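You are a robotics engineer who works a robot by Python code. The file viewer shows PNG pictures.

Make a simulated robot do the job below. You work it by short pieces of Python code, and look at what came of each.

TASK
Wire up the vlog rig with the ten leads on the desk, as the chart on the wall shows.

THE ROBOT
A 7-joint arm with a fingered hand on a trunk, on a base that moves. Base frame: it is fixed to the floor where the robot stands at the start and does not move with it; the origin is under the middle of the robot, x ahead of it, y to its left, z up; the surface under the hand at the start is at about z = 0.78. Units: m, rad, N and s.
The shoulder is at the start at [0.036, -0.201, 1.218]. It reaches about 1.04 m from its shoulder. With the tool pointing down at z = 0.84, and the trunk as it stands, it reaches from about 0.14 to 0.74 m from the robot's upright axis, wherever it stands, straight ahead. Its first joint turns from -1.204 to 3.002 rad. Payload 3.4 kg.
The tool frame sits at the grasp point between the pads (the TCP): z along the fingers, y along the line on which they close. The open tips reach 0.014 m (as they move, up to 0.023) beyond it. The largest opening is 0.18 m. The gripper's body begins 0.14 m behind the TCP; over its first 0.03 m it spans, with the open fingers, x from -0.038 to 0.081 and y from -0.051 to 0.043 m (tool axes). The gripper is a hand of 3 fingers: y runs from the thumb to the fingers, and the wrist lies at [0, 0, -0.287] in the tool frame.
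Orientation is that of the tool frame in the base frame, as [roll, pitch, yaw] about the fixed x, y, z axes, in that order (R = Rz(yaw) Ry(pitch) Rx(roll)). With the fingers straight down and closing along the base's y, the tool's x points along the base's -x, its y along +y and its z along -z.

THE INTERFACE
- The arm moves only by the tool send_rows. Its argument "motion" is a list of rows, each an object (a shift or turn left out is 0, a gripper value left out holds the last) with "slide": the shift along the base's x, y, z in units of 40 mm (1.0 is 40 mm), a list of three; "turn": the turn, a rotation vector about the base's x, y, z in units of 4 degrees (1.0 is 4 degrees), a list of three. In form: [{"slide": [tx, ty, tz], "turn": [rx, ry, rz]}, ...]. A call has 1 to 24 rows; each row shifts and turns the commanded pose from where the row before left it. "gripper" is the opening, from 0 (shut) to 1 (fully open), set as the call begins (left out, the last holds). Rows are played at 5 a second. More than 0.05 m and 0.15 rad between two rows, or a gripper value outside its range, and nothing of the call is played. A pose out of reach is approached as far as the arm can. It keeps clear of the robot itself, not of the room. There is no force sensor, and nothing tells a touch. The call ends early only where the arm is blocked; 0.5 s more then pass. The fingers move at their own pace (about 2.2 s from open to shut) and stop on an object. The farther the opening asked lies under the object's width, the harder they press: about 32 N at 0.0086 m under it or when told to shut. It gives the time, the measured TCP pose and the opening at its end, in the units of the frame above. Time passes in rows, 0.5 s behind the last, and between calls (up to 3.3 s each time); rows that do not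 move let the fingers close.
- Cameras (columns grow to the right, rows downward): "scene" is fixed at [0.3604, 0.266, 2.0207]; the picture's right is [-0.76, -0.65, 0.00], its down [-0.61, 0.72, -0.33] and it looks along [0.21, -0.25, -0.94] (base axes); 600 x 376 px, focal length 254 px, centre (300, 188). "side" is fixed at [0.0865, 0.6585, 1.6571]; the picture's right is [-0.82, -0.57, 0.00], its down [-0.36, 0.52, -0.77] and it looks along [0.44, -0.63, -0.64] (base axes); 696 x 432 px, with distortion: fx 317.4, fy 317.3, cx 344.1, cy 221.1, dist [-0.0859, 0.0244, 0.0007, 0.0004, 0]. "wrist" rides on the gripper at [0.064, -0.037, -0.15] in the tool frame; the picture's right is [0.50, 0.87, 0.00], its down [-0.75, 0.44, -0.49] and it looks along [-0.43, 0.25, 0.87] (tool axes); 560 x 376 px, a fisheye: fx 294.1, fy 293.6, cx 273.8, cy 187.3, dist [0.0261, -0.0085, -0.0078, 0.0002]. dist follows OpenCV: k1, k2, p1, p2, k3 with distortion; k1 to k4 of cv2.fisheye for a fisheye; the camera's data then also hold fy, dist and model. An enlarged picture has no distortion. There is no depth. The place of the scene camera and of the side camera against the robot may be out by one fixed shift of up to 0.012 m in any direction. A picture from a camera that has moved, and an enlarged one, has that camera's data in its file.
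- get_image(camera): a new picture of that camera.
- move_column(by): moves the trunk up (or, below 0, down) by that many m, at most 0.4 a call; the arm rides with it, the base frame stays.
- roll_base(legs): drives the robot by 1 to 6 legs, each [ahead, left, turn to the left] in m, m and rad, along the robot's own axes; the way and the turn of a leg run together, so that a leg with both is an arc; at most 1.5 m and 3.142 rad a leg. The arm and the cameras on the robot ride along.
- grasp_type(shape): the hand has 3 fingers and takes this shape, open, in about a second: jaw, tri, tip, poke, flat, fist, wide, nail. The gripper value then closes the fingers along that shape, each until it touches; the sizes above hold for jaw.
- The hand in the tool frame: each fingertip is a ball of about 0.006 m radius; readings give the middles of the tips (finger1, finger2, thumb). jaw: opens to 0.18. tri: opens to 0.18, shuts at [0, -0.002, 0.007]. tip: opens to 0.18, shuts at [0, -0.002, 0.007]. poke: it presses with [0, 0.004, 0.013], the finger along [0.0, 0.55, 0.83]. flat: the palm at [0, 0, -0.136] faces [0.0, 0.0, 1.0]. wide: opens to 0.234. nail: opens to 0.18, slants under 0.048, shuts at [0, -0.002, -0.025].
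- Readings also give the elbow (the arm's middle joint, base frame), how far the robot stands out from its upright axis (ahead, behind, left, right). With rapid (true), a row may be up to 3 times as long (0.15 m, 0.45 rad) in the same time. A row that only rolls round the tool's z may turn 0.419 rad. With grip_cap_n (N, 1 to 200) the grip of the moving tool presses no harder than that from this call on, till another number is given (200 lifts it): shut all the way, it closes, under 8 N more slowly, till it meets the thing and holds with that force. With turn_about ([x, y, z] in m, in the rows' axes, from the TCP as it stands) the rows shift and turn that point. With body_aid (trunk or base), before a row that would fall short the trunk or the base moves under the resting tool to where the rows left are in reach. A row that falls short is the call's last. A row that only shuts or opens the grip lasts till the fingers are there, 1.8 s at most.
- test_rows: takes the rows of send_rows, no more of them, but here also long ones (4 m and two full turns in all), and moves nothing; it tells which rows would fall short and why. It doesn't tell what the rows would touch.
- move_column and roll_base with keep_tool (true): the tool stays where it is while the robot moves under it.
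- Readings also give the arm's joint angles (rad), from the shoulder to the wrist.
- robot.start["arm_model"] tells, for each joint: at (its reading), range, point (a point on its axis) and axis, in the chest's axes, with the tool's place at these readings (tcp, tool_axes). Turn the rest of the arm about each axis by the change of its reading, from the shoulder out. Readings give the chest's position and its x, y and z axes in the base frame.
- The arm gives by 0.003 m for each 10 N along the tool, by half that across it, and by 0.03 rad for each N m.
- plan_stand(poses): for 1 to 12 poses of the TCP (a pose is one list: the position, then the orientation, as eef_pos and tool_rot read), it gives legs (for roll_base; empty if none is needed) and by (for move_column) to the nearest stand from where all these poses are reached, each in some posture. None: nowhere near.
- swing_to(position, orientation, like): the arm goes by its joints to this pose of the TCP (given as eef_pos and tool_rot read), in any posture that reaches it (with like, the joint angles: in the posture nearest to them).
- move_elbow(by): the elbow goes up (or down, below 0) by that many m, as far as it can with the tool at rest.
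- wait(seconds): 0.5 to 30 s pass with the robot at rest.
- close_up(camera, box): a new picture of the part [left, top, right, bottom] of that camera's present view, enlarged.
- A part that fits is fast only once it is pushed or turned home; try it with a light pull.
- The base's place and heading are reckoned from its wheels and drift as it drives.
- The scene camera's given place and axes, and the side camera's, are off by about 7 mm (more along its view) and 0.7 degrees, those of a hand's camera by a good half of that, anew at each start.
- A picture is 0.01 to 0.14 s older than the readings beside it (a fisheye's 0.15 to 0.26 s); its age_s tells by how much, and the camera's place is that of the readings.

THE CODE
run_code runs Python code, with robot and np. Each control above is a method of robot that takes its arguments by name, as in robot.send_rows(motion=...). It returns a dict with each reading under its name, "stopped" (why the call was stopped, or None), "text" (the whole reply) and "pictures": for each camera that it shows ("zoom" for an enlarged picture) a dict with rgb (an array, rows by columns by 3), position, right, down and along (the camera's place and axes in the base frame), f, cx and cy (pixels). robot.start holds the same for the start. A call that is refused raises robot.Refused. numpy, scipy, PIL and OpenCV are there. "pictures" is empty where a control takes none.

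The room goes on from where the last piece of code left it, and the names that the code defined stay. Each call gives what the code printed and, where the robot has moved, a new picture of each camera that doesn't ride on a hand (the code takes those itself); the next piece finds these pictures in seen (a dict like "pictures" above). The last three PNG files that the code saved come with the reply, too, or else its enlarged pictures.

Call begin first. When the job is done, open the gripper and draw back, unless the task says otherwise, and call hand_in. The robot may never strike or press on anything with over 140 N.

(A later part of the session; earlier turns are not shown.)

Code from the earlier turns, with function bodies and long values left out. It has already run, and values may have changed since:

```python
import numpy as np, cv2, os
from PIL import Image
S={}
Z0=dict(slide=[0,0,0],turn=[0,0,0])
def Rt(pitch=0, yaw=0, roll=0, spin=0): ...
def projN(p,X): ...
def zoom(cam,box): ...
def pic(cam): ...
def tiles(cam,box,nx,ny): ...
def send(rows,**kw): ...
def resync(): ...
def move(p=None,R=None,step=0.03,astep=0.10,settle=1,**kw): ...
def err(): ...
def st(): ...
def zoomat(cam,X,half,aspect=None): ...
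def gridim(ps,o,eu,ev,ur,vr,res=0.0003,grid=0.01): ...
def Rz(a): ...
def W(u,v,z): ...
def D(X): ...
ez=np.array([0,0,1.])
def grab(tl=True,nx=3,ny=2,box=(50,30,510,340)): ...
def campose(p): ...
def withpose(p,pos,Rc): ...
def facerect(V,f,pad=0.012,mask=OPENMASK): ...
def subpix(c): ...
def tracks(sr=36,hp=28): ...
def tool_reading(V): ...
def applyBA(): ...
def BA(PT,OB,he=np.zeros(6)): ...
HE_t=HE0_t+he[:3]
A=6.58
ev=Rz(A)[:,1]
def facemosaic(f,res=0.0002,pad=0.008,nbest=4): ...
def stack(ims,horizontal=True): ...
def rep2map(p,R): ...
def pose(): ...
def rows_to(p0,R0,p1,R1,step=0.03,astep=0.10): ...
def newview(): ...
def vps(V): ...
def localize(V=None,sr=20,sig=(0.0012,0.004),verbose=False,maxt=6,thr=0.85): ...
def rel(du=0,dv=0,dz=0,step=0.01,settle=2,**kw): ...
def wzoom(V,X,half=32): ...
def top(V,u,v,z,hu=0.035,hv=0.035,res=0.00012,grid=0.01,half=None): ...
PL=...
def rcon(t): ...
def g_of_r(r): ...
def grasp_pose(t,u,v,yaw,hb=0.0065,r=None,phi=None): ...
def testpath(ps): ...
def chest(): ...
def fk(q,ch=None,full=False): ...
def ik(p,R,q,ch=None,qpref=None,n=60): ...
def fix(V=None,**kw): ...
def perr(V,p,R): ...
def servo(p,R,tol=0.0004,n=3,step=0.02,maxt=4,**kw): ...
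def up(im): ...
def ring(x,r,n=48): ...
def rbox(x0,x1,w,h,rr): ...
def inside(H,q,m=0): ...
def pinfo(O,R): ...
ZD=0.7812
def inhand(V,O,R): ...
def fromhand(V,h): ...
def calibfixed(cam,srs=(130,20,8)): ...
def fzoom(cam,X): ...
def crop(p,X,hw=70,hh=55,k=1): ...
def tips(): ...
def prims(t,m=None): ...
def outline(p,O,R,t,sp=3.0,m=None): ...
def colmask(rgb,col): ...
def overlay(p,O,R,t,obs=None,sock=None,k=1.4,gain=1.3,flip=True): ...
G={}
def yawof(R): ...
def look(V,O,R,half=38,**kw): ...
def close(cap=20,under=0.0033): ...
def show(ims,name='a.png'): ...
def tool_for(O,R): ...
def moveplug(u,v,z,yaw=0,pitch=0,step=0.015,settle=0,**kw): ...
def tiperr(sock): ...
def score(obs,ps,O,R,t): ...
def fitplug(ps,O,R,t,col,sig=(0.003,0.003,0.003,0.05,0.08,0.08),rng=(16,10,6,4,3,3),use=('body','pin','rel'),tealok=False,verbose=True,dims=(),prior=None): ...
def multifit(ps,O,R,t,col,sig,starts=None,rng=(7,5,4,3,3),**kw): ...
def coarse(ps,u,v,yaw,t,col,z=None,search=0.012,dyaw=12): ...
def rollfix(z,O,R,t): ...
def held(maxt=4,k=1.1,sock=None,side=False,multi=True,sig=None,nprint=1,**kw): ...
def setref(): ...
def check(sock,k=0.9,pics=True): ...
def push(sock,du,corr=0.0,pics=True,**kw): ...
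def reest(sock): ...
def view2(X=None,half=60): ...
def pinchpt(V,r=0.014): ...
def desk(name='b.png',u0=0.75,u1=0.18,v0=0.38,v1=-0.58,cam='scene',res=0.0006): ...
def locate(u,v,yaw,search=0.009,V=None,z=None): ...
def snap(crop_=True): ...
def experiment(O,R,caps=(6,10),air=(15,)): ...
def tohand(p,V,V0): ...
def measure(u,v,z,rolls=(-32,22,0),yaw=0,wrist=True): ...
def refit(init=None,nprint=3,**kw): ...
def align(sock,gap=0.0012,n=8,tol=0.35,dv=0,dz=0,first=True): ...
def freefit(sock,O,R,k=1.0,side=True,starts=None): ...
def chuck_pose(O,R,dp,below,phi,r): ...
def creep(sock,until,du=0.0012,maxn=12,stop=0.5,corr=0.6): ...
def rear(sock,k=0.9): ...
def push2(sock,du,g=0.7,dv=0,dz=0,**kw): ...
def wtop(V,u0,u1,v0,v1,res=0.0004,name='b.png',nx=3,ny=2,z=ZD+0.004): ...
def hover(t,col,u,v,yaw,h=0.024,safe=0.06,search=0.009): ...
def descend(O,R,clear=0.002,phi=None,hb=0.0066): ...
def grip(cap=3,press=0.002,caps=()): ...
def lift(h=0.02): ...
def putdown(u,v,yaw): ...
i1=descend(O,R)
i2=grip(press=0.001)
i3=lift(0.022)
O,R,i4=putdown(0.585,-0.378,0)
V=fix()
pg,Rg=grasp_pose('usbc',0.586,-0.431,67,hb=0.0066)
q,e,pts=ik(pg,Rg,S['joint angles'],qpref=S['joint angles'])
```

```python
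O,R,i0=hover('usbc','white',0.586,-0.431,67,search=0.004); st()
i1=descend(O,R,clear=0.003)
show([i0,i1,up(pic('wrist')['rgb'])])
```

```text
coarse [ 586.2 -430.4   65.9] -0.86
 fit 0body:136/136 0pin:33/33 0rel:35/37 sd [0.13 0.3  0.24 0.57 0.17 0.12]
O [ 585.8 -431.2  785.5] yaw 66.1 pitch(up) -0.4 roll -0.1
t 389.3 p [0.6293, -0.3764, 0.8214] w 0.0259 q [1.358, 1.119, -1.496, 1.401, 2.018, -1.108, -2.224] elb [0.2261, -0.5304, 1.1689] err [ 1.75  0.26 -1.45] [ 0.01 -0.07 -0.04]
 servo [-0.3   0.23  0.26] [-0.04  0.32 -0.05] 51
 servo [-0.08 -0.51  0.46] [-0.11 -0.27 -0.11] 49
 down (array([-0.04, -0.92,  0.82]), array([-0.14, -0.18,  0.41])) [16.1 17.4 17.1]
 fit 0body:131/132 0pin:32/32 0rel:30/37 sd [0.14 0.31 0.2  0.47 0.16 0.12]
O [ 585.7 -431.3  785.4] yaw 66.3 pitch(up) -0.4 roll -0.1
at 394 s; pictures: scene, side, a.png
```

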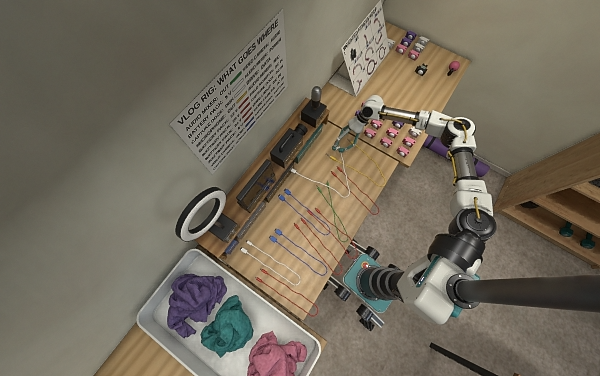

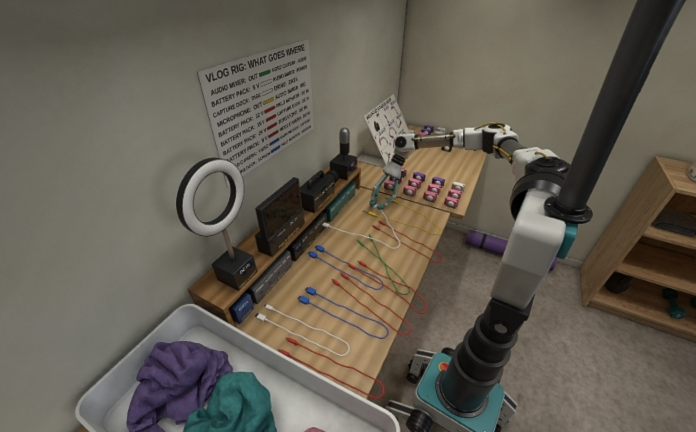

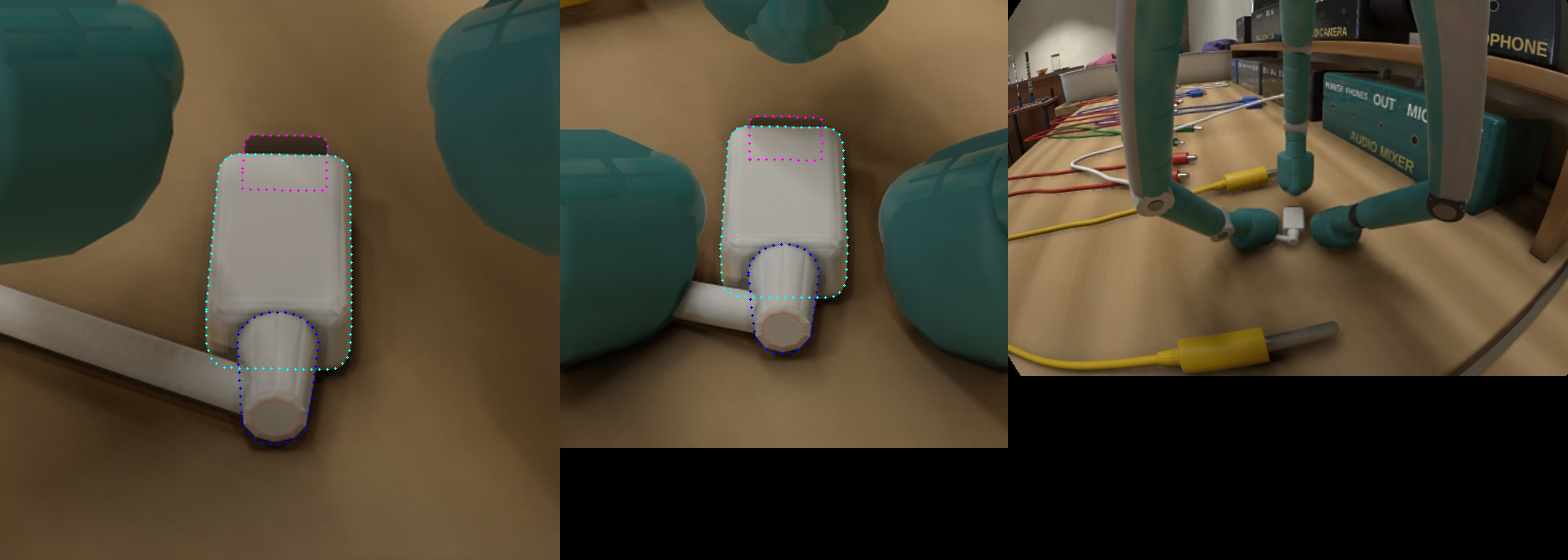

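```python
i2=grip(press=0.001); i3=lift(0.02)
moveplug(0.61,-0.44,ZD+0.026,30,step=0.01)
O,R,i4=putdown(0.615,-0.435,-8)
show([i2,i3,i4,up(pic('wrist')['rgb'])])
```

```text
fit 0body:2/2 0rel:11/16 sd [0.31 0.57 0.36 1.13 0.55 0.53]
gripped O [ 586.  -430.2  785.5] yaw 65.6 pitch(up) -0.5 roll -0.1 [ 0.71 -0.15 -0.02] [13.6  4.5 11.2]
397.8 sides [14.  11.2] top 0.8 z [6.5 6.6 6.6] 0.0096
 coarse [ 611. -439.   -8.] 0.0
Traceback (most recent call last):
  File "code73", line 32, in putdown
    return locate(u,v,yaw,search=0.004)
  File "code58", line 7, in locate
    O,R,z2=look(V,O,R,sig=(0.004,0.003,0.0004,0.02,0.02,0.1),rng=(16,10,6,4,3,3)); print(pinfo(O,R)); G['O'],G['R']=O,R
           ~~~~^^^^^^^^^^^^^^^^^^^^^^^^^^^^^^^^^^^^^^^^^^^^^^^^^^^^^^^^^^^^^^^^^^
  File "code41", line 5, in look
    z=wzoom(V,O-R[:,0]*PL[G['t']]['L']*0.6,half); O1,R1,_=fitplug([z],O,R,G['t'],G['col'],**kw); return O1,R1,z
                                                          ~~~~~~~^^^^^^^^^^^^^^^^^^^^^^^^^^^^^^
  File "code49", line 51, in fitplug
    PR=prims(t); w0=np.concatenate([np.full(len(o[2]),o[7]) for o in obs]); k=6+nd
                    ~~~~~~~~~~~~~~^^^^^^^^^^^^^^^^^^^^^^^^^^^^^^^^^^^^^^^^
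ValueError: need at least one array to concatenate
at 408 s; pictures: scene, side, 1408_zoom.png, 1409_zoom.png, 1410_zoom.png
```

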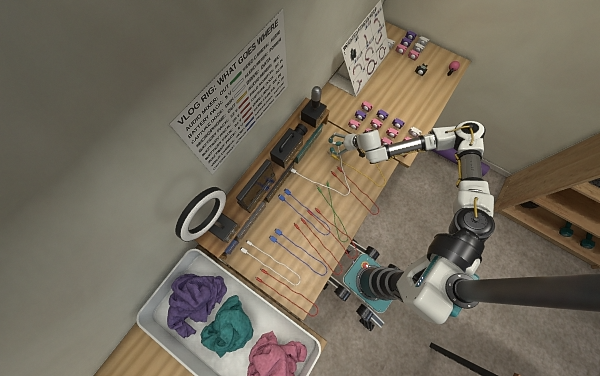

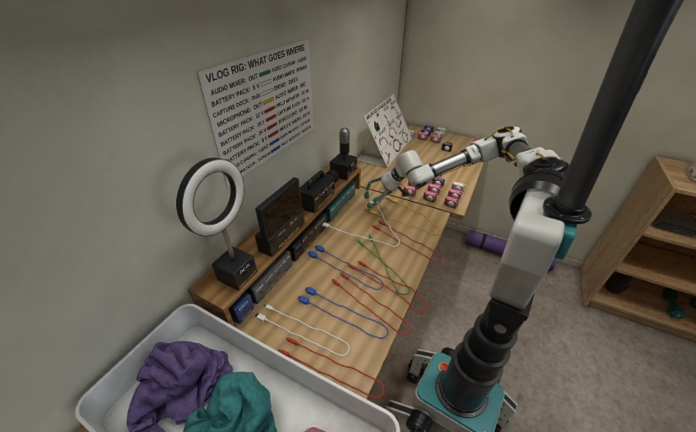

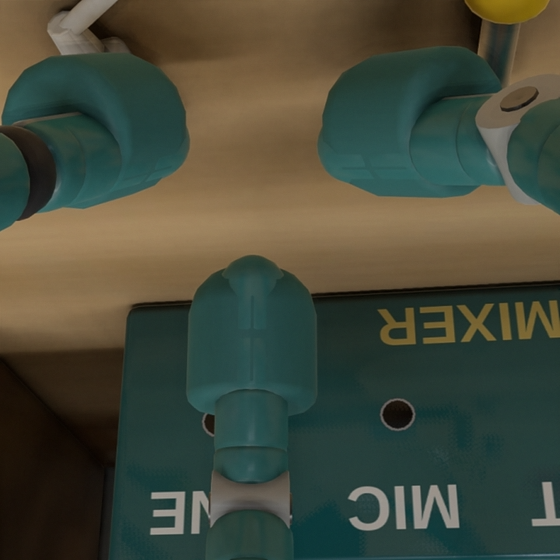

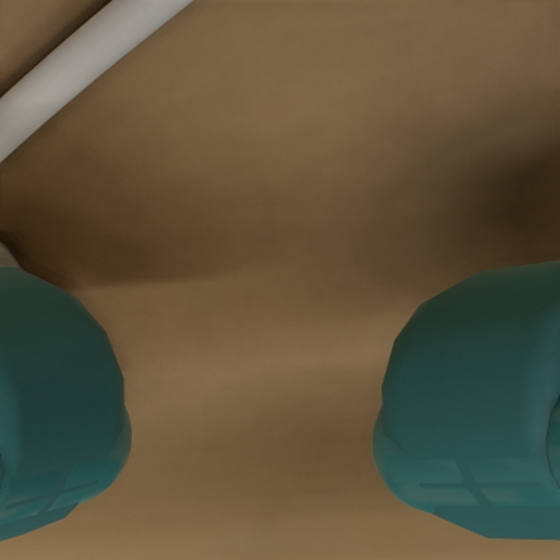

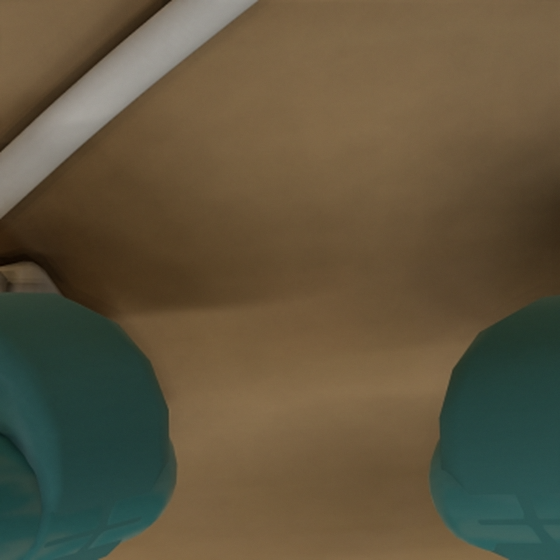

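```python
show([i2,i3])
move(W(0.61,-0.44,0.89),Rt(20,A,0,30),settle=3); send([Z0],gripper=0.6); send([Z0]*2); V=fix()
wtop(V,0.66,0.50,-0.34,-0.54,res=0.00025,nx=2,ny=1)
```

```text
at 411 s; pictures: scene, side, a.png, b.png
```

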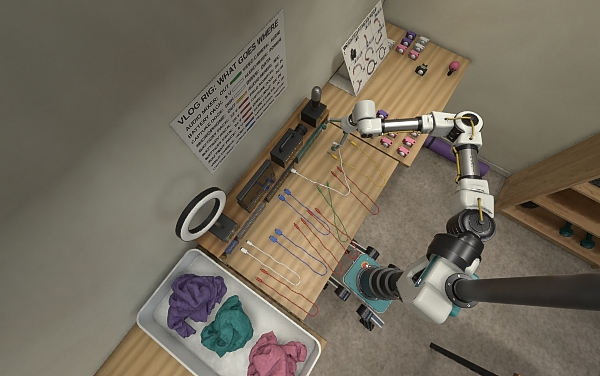

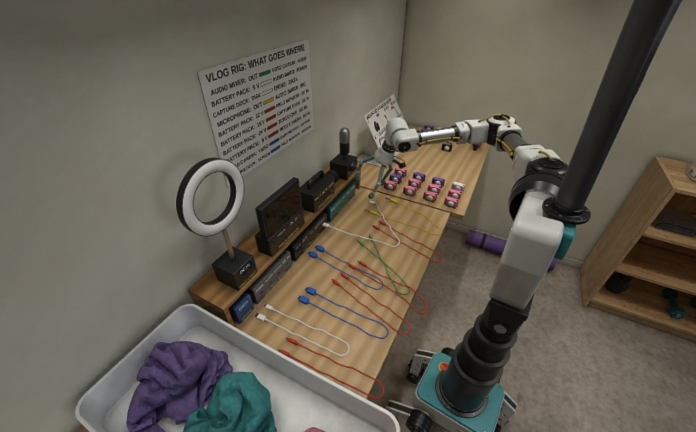

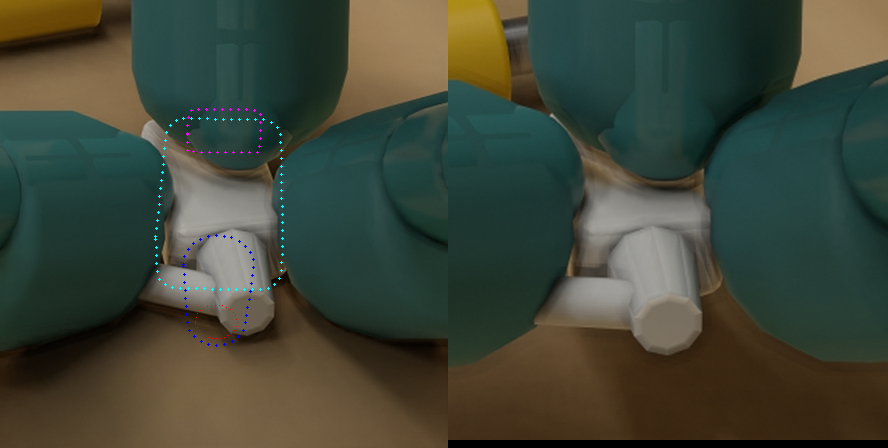

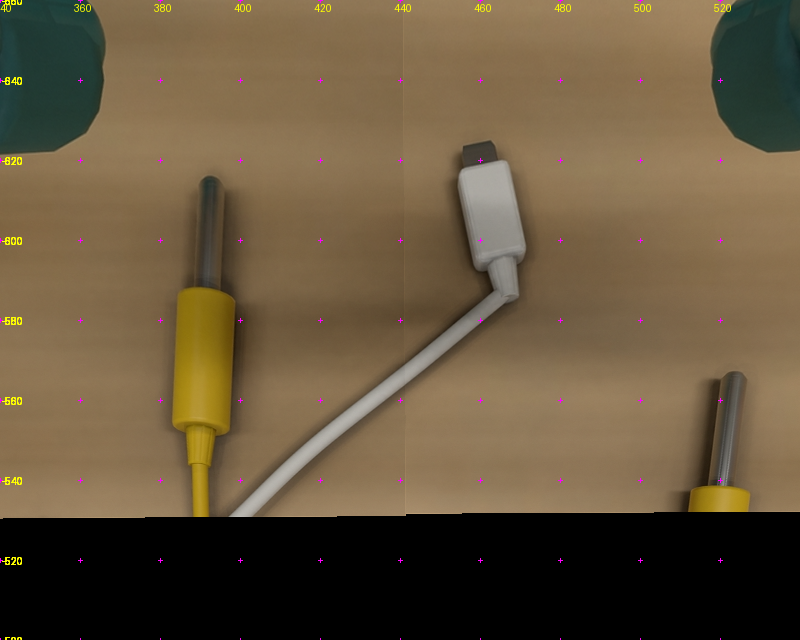

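```python
PHI=52
G.update(t='j63',col='yellow'); Y1=locate(0.586,-0.391,-3,V=V,search=0.004)[:2]
O,R,i0=hover('usbc','white',0.617,-0.4605,10,search=0.004)
i1=descend(O,R); i2=grip(press=0.002); i3=lift(0.03)
i4=held(side=True,k=0.8)
show([i1,i2,i3,i4])
```

```text
coarse [ 584.1 -392.3   -2.7] -0.94
 fit 0body:217/217 0pin:72/72 sd [0.12 0.07 0.28 0.01 0.87 0.22]
O [ 584.2 -392.2  787.9] yaw -2.7 pitch(up) 0.8 roll 0.0
 coarse [ 617.6 -460.5   11.4] -0.86
 fit 0body:137/137 0rel:29/34 sd [0.53 0.1  0.2  0.46 0.19 0.15]
O [ 617.5 -460.4  785.1] yaw 11.6 pitch(up) -0.1 roll 0.0
 servo [ 0.48  0.56 -0.39] [0.05 0.21 0.1 ] 51
 servo [ 0.65 -0.32  0.4 ] [0.05 0.21 0.05] 50
 down (array([ 0.08, -0.1 ,  0.34]), array([-0.1 , -0.59,  0.11])) [17.6 17.  15.9]
 fit 0body:123/123 0rel:42/47 sd [0.41 0.09 0.1  0.45 0.15 0.13]
O [ 617.1 -460.5  785.2] yaw 11.6 pitch(up) -0.2 roll 0.1
 fit 0body:2/4 0rel:42/44 sd [0.71 0.85 0.25 1.09 0.49 2.04]
gripped O [ 617.3 -460.   785.2] yaw 13.2 pitch(up) -0.1 roll -0.2 [-0.34 -0.51 -1.45] [12.8  1.7 12.1]
426.4 sides [12.6 13.2] top 1.6 z [6.9 4.7 7.1] 0.0107
426.4 sc 87 O [ 616.6 -460.4  812.7] yaw 10.2 pitch(up) 0.3 roll -10.5 [12.6  1.6 13.2] n 43
at 426 s; pictures: scene, side, a.png
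```

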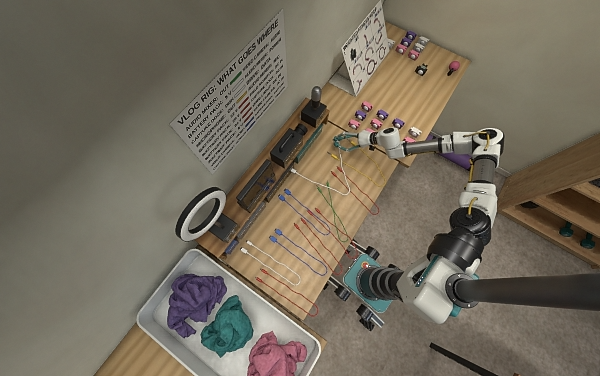

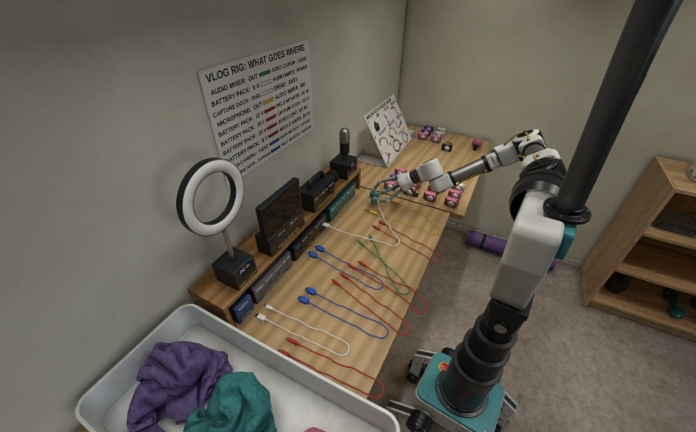

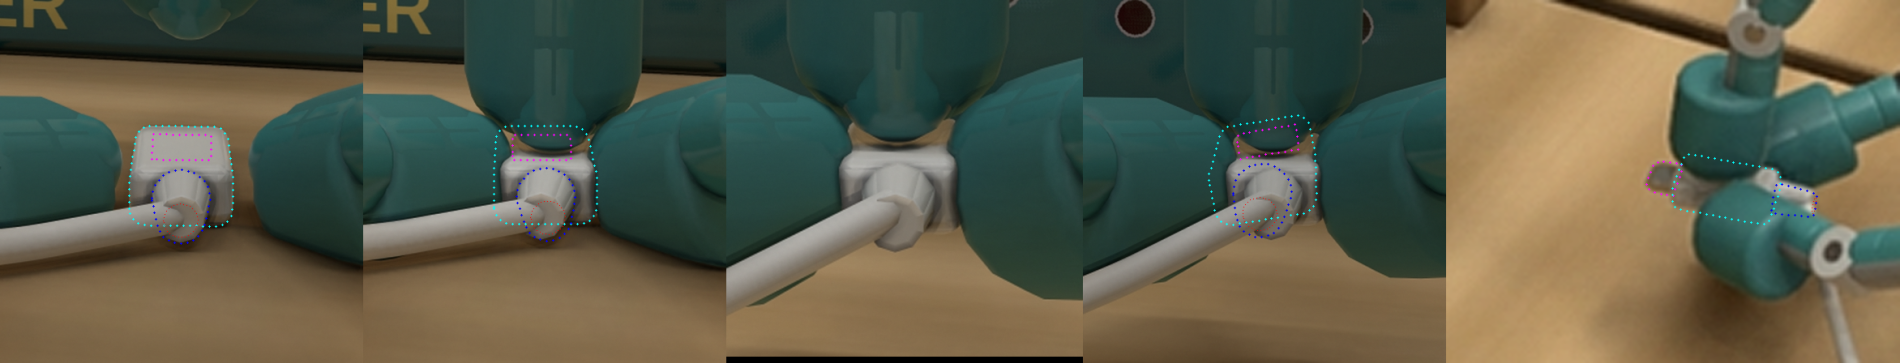

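```python
G['H']=inhand(G['V'],G['O']+ev*0.0,Rz(A+11.5))
def findother(V,t,col,O,R,search=0.006):
    keep=dict(G); G.update(t=t,col=col); Od=D(O); out=locate(Od[0],Od[1],yawof(R),V=V,search=search); G.clear(); G.update(keep); return out
def over(an,ta,h,along=0.0):
    Oa,Ra=an; t=G['t']; c=Oa-Ra[:,0]*(PL[ta]['L']*0.55+along); Oh=c+Ra[:,0]*(PL[t]['dp']-0.003); Od=D(Oh)
    return moveplug(Od[0],Od[1],ZD+PL[ta]['h']+PL[t]['h']/2+h,yawof(Ra),step=0.008,settle=3)
over(Y1,'j63',0.014); V=fix(maxt=4)
Oa,Ra,i1=findother(V,'j63','yellow',*Y1); Y1=(Oa,Ra)
show([i1,view2(Oa,60)])
```

```text
coarse [ 583.7 -392.2   -2.9] -0.9
 fit 0body:163/169 0pin:20/31 0rel:32/34 sd [0.32 0.03 0.12 0.01 0.11 0.05]
O [ 584.5 -392.   788. ] yaw -2.5 pitch(up) 0.1 roll -0.0
at 429 s; pictures: scene, side, a.png
```

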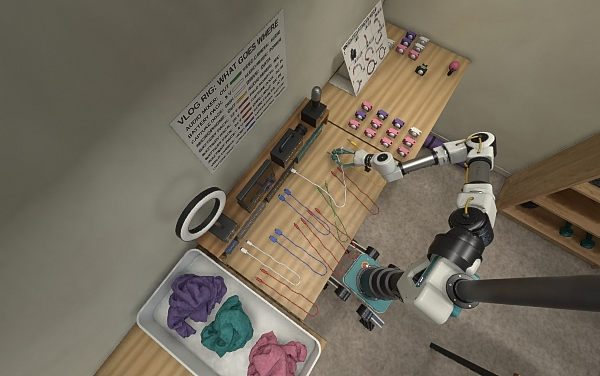

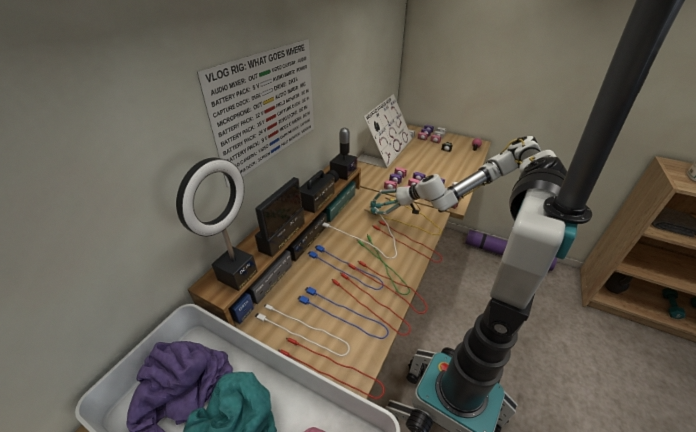

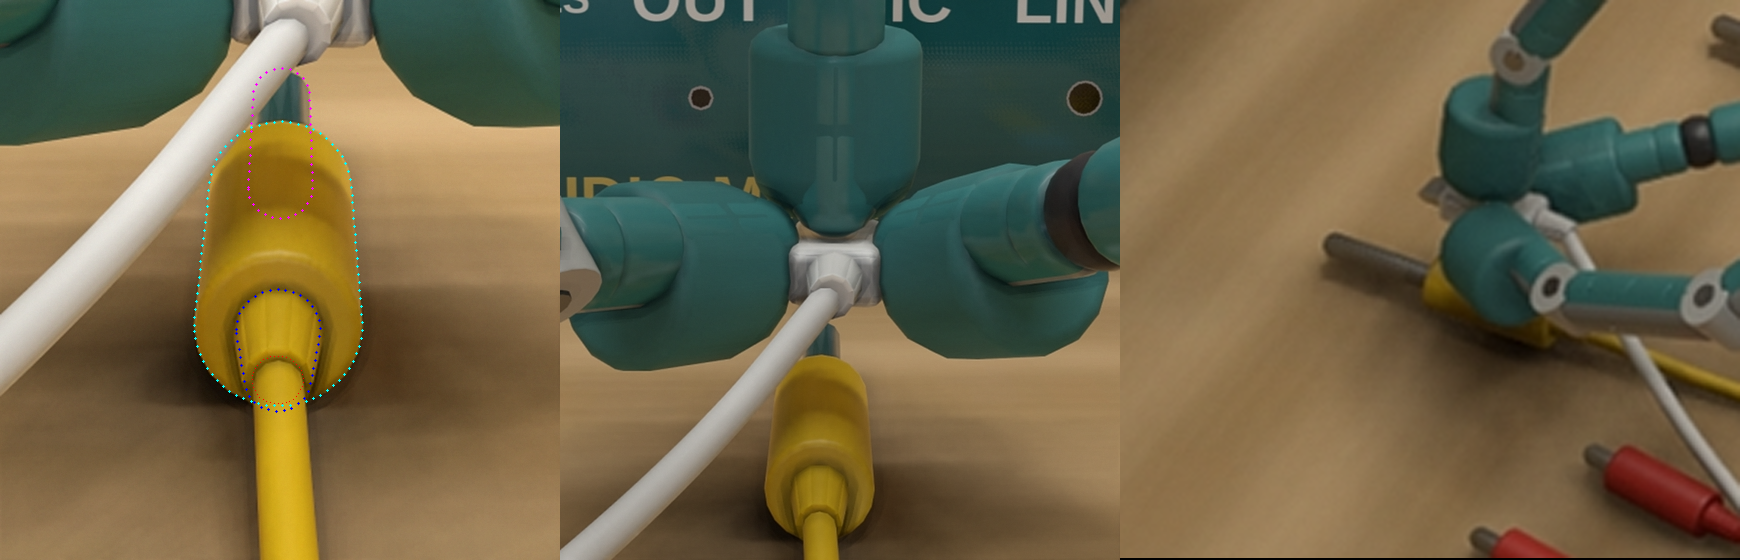

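```python
def centre(V):
    z=withpose(zoom('wrist',[272-33,150-33,272+33,150+33]),V['pos'],V['Rc']); O,R=fromhand(V,G['H']); X=O-R[:,0]*(PL[G['t']]['dp']+0.002)
    tl=colmask(z['rgb'],'teal')&~colmask(z['rgb'],G['col']); u0,v0=np.round(projN(z,X)[0]).astype(int); cs=[]
    for v in range(v0-8,v0+22,2):
        l=np.where(tl[v,:u0-20])[0]; r=np.where(tl[v,u0+20:])[0]
        if len(l) and len(r): cs.append((l.max()+r.min()+u0+20)/2)
    d=(np.median(cs)-u0)*np.linalg.norm(X-V['pos'])/z['f']; O=O+V['Rc'][:,0]*d; print(' lateral fix %.2f'%(d*1000)); G['H']=inhand(V,O,R)
def seat(an,ta,depth,n=3):
    V=fix(maxt=4); centre(V)
    over(an,ta,0.003); V=fix(maxt=4); over(an,ta,0.0005); V=fix(maxt=4); ims=[snap()]; z0=fromhand(V,G['H'])[0]; print(D(z0)*1000)
    for i in range(n):
        rel(dz=-(depth+0.0012)/n,step=0.0007,settle=2); V=localize(maxt=3); print(' hand moved',(D(fromhand(V,G['H'])[0]-z0)*1000).round(2)); ims.append(snap())
    return ims
ims=seat(Y1,'j63',0.0045)
show(ims)
```

```text
lateral fix -0.82
431.3 sides [12.8 13.2] top 1.6 z [6.6 4.7 7.1] 0.0108
[ 582.3528 -392.1006  799.9012]
 hand moved [-0.17 -0.38 -0.48]
432.7 sides [11.8 13.2] top 1.6 z [7.4 4.7 7.1] 0.0108
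 hand moved [-0.39 -0.13 -1.35]
433.8 sides [13.4 13.2] top 1.6 z [7.2 4.7 7.1] 0.0118
 hand moved [-0.36 -0.6  -1.89]
434.9 sides [12.7 13.2] top 2.6 z [5.8 5.  7.1] 0.0118
at 435 s; pictures: scene, side, a.png
```

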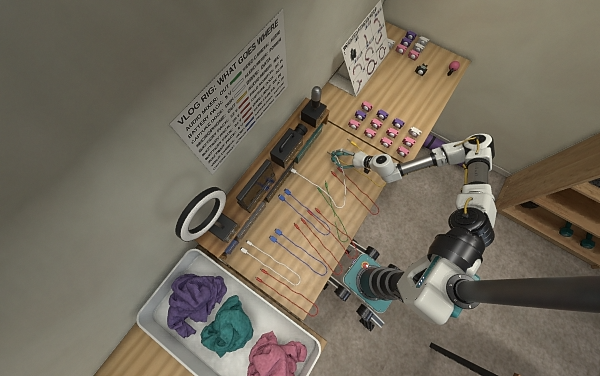

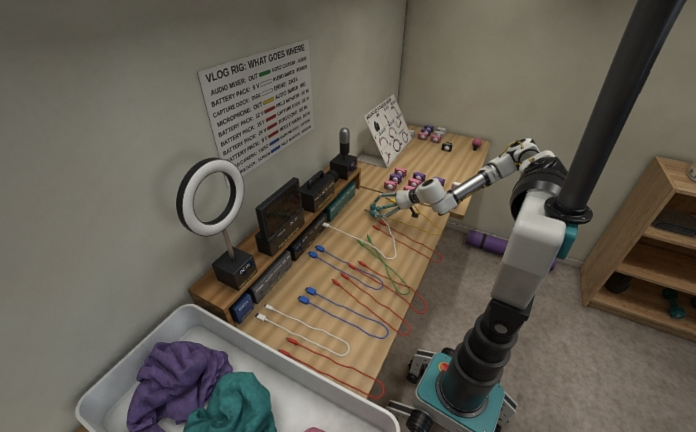

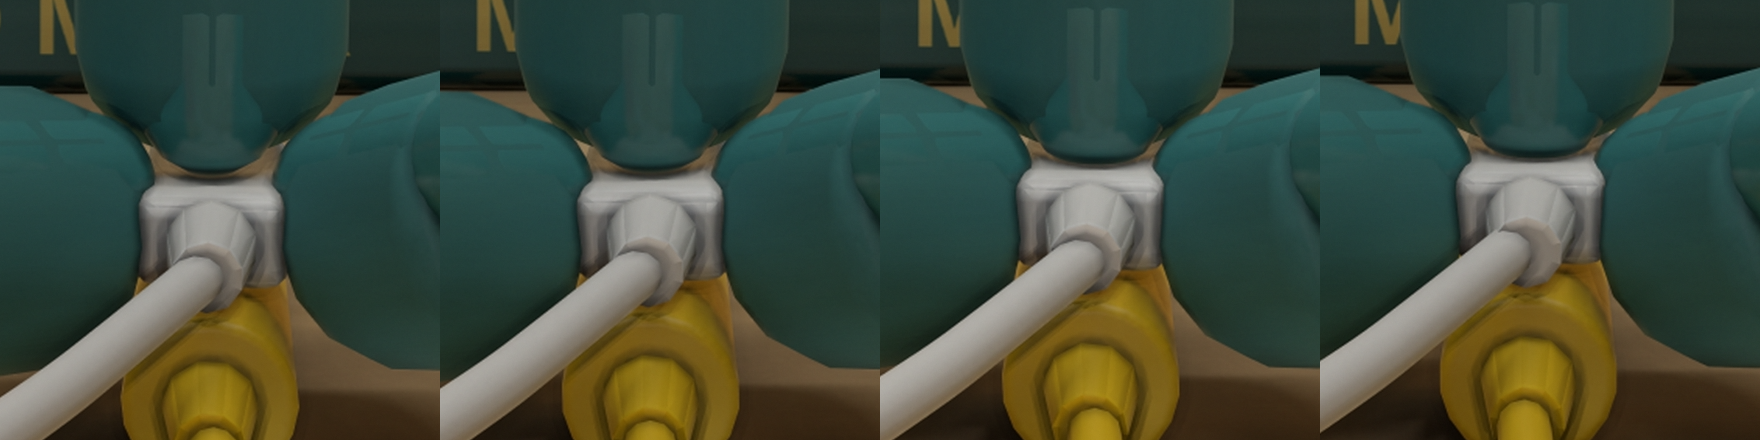

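```python
import inspect
st()
print(G.keys())
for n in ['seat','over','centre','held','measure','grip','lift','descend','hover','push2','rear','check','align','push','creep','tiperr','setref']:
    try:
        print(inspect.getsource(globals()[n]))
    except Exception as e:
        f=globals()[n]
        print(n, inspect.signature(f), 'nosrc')
```

```text
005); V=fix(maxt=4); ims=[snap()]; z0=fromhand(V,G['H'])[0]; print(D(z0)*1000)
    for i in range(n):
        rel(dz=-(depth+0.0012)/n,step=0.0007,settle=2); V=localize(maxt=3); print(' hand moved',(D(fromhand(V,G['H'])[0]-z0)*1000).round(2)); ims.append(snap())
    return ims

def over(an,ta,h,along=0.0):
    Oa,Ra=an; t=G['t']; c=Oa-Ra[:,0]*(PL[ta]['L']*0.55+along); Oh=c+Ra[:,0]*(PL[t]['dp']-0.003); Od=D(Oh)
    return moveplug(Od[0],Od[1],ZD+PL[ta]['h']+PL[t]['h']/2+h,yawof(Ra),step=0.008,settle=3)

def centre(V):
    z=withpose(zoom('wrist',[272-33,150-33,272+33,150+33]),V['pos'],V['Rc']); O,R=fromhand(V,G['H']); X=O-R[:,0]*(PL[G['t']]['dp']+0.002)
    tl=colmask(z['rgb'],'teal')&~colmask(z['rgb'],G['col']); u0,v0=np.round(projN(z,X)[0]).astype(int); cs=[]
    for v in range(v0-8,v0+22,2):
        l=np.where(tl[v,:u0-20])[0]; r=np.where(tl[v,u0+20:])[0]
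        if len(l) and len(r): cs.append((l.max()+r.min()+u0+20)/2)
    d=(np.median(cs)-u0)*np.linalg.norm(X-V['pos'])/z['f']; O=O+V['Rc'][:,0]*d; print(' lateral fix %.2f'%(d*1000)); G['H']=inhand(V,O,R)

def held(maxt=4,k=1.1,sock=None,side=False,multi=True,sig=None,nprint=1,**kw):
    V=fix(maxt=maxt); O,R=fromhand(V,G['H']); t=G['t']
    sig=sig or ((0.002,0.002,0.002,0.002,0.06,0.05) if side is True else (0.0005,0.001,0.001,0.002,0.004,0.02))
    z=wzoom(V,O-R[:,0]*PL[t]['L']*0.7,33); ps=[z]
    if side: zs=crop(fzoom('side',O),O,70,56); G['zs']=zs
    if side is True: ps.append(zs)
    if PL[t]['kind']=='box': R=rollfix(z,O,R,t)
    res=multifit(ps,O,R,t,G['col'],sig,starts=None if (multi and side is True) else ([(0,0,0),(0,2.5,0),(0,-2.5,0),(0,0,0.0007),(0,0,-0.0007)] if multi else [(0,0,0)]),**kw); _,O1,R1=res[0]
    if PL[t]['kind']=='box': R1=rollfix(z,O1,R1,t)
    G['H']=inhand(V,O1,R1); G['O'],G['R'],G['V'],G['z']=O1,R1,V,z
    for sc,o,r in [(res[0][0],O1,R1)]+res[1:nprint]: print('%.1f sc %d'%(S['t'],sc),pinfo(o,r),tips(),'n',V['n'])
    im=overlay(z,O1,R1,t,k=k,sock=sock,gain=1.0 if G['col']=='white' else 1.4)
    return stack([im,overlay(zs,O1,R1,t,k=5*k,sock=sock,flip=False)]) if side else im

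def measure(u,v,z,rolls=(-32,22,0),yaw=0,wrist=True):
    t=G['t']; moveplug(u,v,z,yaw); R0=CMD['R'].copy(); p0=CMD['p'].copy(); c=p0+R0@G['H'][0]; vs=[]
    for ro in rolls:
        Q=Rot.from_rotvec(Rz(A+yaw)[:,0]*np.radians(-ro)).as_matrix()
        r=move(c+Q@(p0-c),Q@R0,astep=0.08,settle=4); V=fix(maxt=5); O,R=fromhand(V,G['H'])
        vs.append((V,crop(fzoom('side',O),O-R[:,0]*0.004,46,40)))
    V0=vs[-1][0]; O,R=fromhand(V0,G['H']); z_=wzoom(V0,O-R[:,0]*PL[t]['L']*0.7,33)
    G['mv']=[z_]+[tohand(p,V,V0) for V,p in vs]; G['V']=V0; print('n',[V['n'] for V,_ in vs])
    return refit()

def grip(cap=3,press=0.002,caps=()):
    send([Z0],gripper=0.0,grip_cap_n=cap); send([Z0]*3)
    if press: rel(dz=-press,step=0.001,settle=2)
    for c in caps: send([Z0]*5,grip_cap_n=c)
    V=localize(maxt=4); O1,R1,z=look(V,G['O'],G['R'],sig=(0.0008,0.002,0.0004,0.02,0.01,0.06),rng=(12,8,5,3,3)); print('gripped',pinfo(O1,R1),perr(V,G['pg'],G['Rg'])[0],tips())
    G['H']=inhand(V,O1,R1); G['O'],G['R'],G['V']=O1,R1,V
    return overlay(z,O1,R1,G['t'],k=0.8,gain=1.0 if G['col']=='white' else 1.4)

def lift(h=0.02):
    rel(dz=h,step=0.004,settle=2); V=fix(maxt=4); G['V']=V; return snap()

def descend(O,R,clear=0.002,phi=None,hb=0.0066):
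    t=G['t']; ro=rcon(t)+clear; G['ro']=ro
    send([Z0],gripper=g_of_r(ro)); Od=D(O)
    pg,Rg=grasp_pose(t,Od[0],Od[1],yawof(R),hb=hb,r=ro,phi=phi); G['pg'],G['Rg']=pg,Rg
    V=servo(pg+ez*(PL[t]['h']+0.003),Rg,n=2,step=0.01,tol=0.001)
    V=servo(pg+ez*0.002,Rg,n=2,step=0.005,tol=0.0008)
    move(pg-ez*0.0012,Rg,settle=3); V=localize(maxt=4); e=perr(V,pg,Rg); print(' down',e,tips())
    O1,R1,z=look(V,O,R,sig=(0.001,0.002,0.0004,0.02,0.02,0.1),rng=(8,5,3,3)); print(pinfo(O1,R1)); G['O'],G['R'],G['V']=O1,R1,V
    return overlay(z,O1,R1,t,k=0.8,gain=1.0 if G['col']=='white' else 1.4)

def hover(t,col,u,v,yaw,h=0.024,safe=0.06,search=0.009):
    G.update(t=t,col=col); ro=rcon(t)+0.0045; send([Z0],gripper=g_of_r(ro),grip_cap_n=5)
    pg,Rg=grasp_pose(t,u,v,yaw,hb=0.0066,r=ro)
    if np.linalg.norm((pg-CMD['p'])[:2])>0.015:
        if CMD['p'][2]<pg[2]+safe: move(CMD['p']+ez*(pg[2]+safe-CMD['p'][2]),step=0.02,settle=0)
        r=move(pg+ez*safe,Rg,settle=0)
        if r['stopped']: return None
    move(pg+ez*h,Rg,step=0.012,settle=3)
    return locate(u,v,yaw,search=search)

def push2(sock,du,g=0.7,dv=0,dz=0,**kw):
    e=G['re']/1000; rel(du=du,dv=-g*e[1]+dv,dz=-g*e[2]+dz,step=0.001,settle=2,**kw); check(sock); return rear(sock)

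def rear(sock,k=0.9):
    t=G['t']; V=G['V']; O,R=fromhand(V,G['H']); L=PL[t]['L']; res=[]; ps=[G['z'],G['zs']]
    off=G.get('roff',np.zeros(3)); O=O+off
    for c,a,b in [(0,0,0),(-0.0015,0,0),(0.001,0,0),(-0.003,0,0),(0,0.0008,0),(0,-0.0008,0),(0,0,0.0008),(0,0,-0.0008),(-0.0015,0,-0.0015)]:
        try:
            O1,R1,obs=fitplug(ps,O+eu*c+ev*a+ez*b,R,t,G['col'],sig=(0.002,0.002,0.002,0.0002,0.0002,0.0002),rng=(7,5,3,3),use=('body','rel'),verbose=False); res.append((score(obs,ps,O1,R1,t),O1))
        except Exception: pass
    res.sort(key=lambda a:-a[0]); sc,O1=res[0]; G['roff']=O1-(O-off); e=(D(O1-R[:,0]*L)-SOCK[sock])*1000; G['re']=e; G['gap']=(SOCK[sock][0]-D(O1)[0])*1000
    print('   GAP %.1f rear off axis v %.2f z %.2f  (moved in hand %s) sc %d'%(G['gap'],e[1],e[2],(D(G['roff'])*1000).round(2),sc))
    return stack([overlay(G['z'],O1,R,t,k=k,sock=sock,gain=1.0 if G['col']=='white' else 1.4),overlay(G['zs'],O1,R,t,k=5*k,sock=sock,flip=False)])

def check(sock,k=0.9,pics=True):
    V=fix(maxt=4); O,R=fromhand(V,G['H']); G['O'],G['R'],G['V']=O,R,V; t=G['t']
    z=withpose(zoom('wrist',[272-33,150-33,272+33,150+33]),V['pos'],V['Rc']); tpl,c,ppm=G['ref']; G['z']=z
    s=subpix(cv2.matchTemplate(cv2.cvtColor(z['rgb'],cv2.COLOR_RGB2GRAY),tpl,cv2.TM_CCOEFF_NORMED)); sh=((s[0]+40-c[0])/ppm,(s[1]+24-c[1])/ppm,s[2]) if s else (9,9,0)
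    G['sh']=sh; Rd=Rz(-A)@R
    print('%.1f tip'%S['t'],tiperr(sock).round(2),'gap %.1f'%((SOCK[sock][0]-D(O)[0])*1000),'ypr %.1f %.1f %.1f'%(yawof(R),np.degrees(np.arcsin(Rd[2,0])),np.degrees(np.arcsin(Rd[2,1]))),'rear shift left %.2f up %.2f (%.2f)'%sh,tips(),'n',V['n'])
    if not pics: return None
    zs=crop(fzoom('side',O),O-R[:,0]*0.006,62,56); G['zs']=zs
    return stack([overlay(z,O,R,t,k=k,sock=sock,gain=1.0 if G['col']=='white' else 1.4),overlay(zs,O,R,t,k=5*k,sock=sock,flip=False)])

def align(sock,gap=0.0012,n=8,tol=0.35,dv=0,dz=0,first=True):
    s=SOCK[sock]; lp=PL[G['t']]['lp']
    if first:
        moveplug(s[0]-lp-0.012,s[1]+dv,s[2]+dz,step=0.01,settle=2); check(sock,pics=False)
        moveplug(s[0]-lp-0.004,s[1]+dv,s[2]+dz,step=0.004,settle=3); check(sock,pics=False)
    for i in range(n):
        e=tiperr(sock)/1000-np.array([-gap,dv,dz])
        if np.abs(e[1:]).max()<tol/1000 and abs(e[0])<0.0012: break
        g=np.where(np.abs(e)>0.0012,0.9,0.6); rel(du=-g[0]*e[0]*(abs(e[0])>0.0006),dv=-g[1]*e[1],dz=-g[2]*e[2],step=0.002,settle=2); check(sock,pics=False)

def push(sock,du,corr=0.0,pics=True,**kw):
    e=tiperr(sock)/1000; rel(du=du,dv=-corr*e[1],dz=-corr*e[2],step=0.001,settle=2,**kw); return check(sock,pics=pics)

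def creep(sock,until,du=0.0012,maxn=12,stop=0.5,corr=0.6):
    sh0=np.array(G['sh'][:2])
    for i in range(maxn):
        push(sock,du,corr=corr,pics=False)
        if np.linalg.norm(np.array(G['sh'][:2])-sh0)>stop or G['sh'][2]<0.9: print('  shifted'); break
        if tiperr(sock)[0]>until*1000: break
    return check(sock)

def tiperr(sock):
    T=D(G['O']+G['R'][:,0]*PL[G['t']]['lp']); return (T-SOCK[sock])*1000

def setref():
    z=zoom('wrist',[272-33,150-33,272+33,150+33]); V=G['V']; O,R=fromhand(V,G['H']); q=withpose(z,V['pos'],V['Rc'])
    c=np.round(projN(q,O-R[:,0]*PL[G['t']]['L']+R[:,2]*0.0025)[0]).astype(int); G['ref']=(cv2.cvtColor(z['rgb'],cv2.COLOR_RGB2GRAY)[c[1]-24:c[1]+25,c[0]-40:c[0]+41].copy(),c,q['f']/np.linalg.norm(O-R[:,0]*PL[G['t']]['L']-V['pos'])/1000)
at 435 s; pictures: none, as the robot has not moved
```

```python
st()
```

```text
t 434.9 p [0.6035, -0.3242, 0.8072] w 0.0118 q [0.761, 1.3, -1.45, 2.063, -0.143, -0.703, 0.543] elb [0.1276, -0.5638, 1.1186] err [-1.14 -0.69  1.59] [ 0.32 -0.16 -0.01]
at 435 s; pictures: none, as the robot has not moved
```

```python
V=localize(maxt=4); z0=fromhand(V,G['H'])[0]; print(D(z0)*1000)
ims=[snap()]
send([Z0]*3,grip_cap_n=1.5); V=localize(maxt=4); print(' hand moved',(D(fromhand(V,G['H'])[0]-z0)*1000).round(2)); ims.append(snap())
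rel(dz=-0.001,step=0.0007,settle=2); V=localize(maxt=4); print(' hand moved',(D(fromhand(V,G['H'])[0]-z0)*1000).round(2)); ims.append(snap())
show(ims); show(view2(),'b.png')
```

```text
[ 582.0806 -392.7455  797.9873]
434.9 sides [12.7 13.2] top 2.6 z [5.8 5.  7.1] 0.0118
 hand moved [-0.31  0.1  -1.16]
436.2 sides [13.1 13.2] top 5.0 z [7.7 6.2 7.1] 0.011
 hand moved [-1.05  0.39 -2.09]
437.0 sides [13.1 13.2] top 5.6 z [7.7 6.2 7.1] 0.0111
at 437 s; pictures: scene, side, a.png, b.png
```

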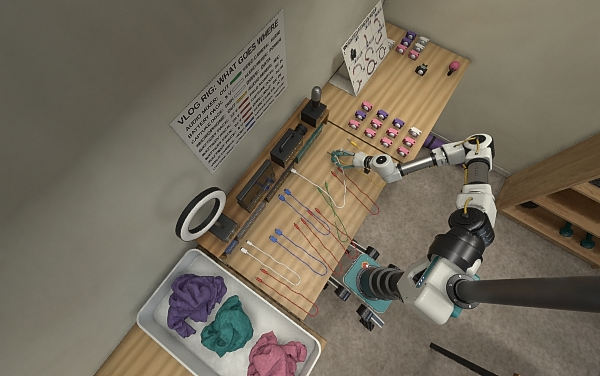

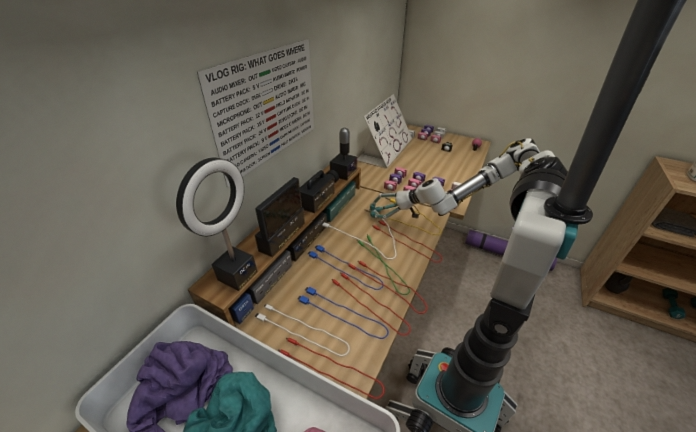

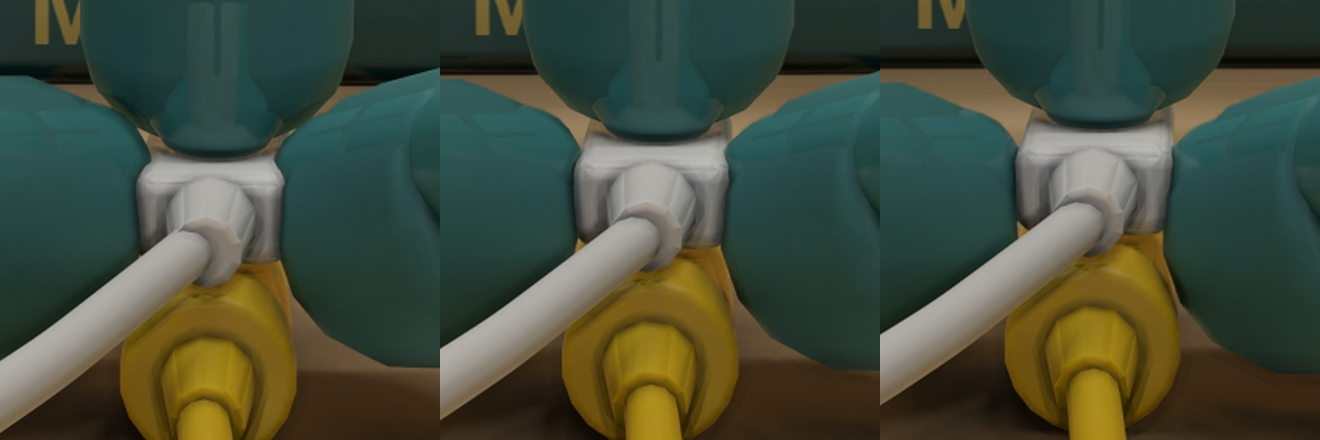

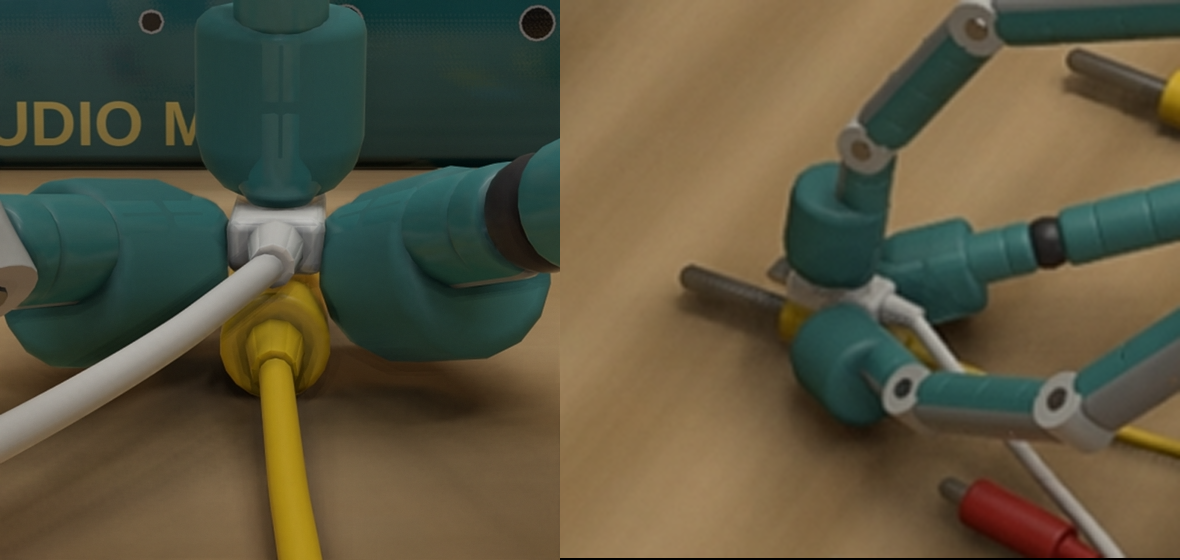

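```python
ims=[]
send([Z0]*3,grip_cap_n=3); ims.append(snap())
rel(dz=0.004,step=0.001,settle=2); ims.append(snap())
ims.append(lift(0.015))
show(ims); show(view2(),'b.png')
```

```text
437.7 sides [13.1 11.1] top 5.2 z [6.5 5.9 7.3] 0.0102
439.2 sides [13.9 11.1] top 3.8 z [6.7 6.1 7.3] 0.0101
440.5 sides [13.9 11.1] top 3.0 z [6.7 5.5 7.3] 0.01
at 441 s; pictures: scene, side, a.png, b.png
```

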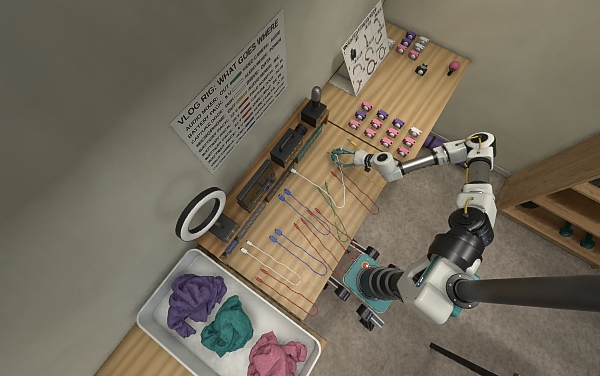

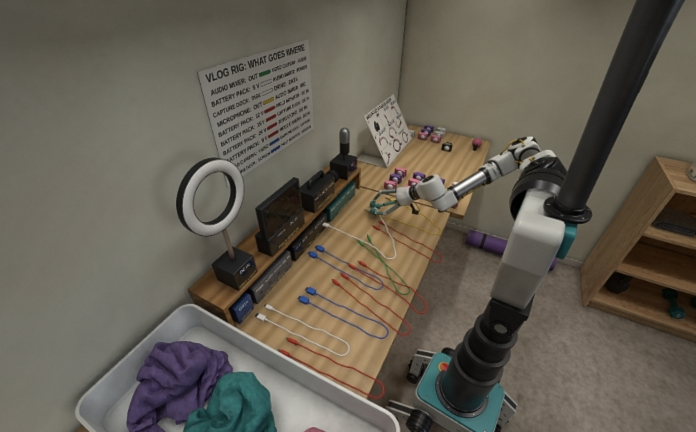

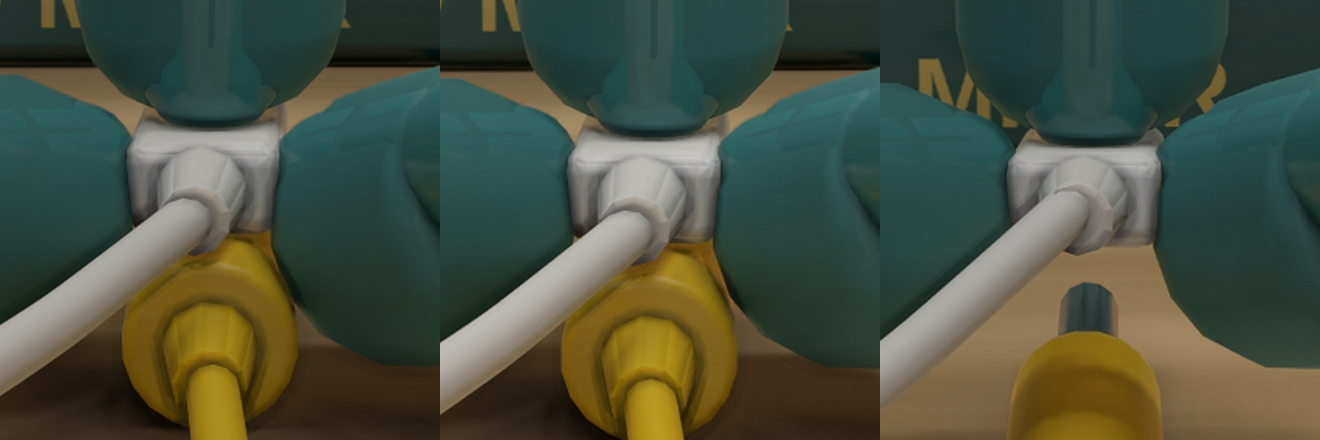

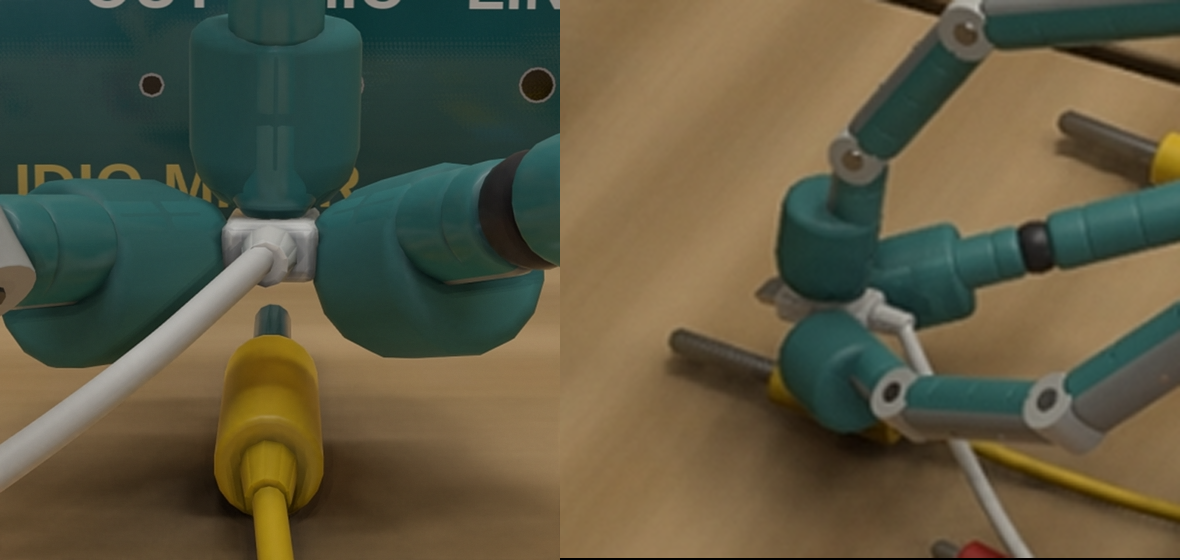

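```python
ims=[]
for c in (6,10,15):
    send([Z0]*5,grip_cap_n=c); ims.append(snap())
show(ims); show(view2(),'b.png')
```

```text
441.6 sides [12.3 11.8] top 2.3 z [7.2 5.1 6.4] 0.0119
442.7 sides [12.3 11.2] top 1.8 z [7.2 3.9 5.3] 0.0107
443.9 sides [12.5 11.2] top 0.3 z [7.6 5.2 5.3] 0.011
at 444 s; pictures: scene, side, a.png, b.png
```

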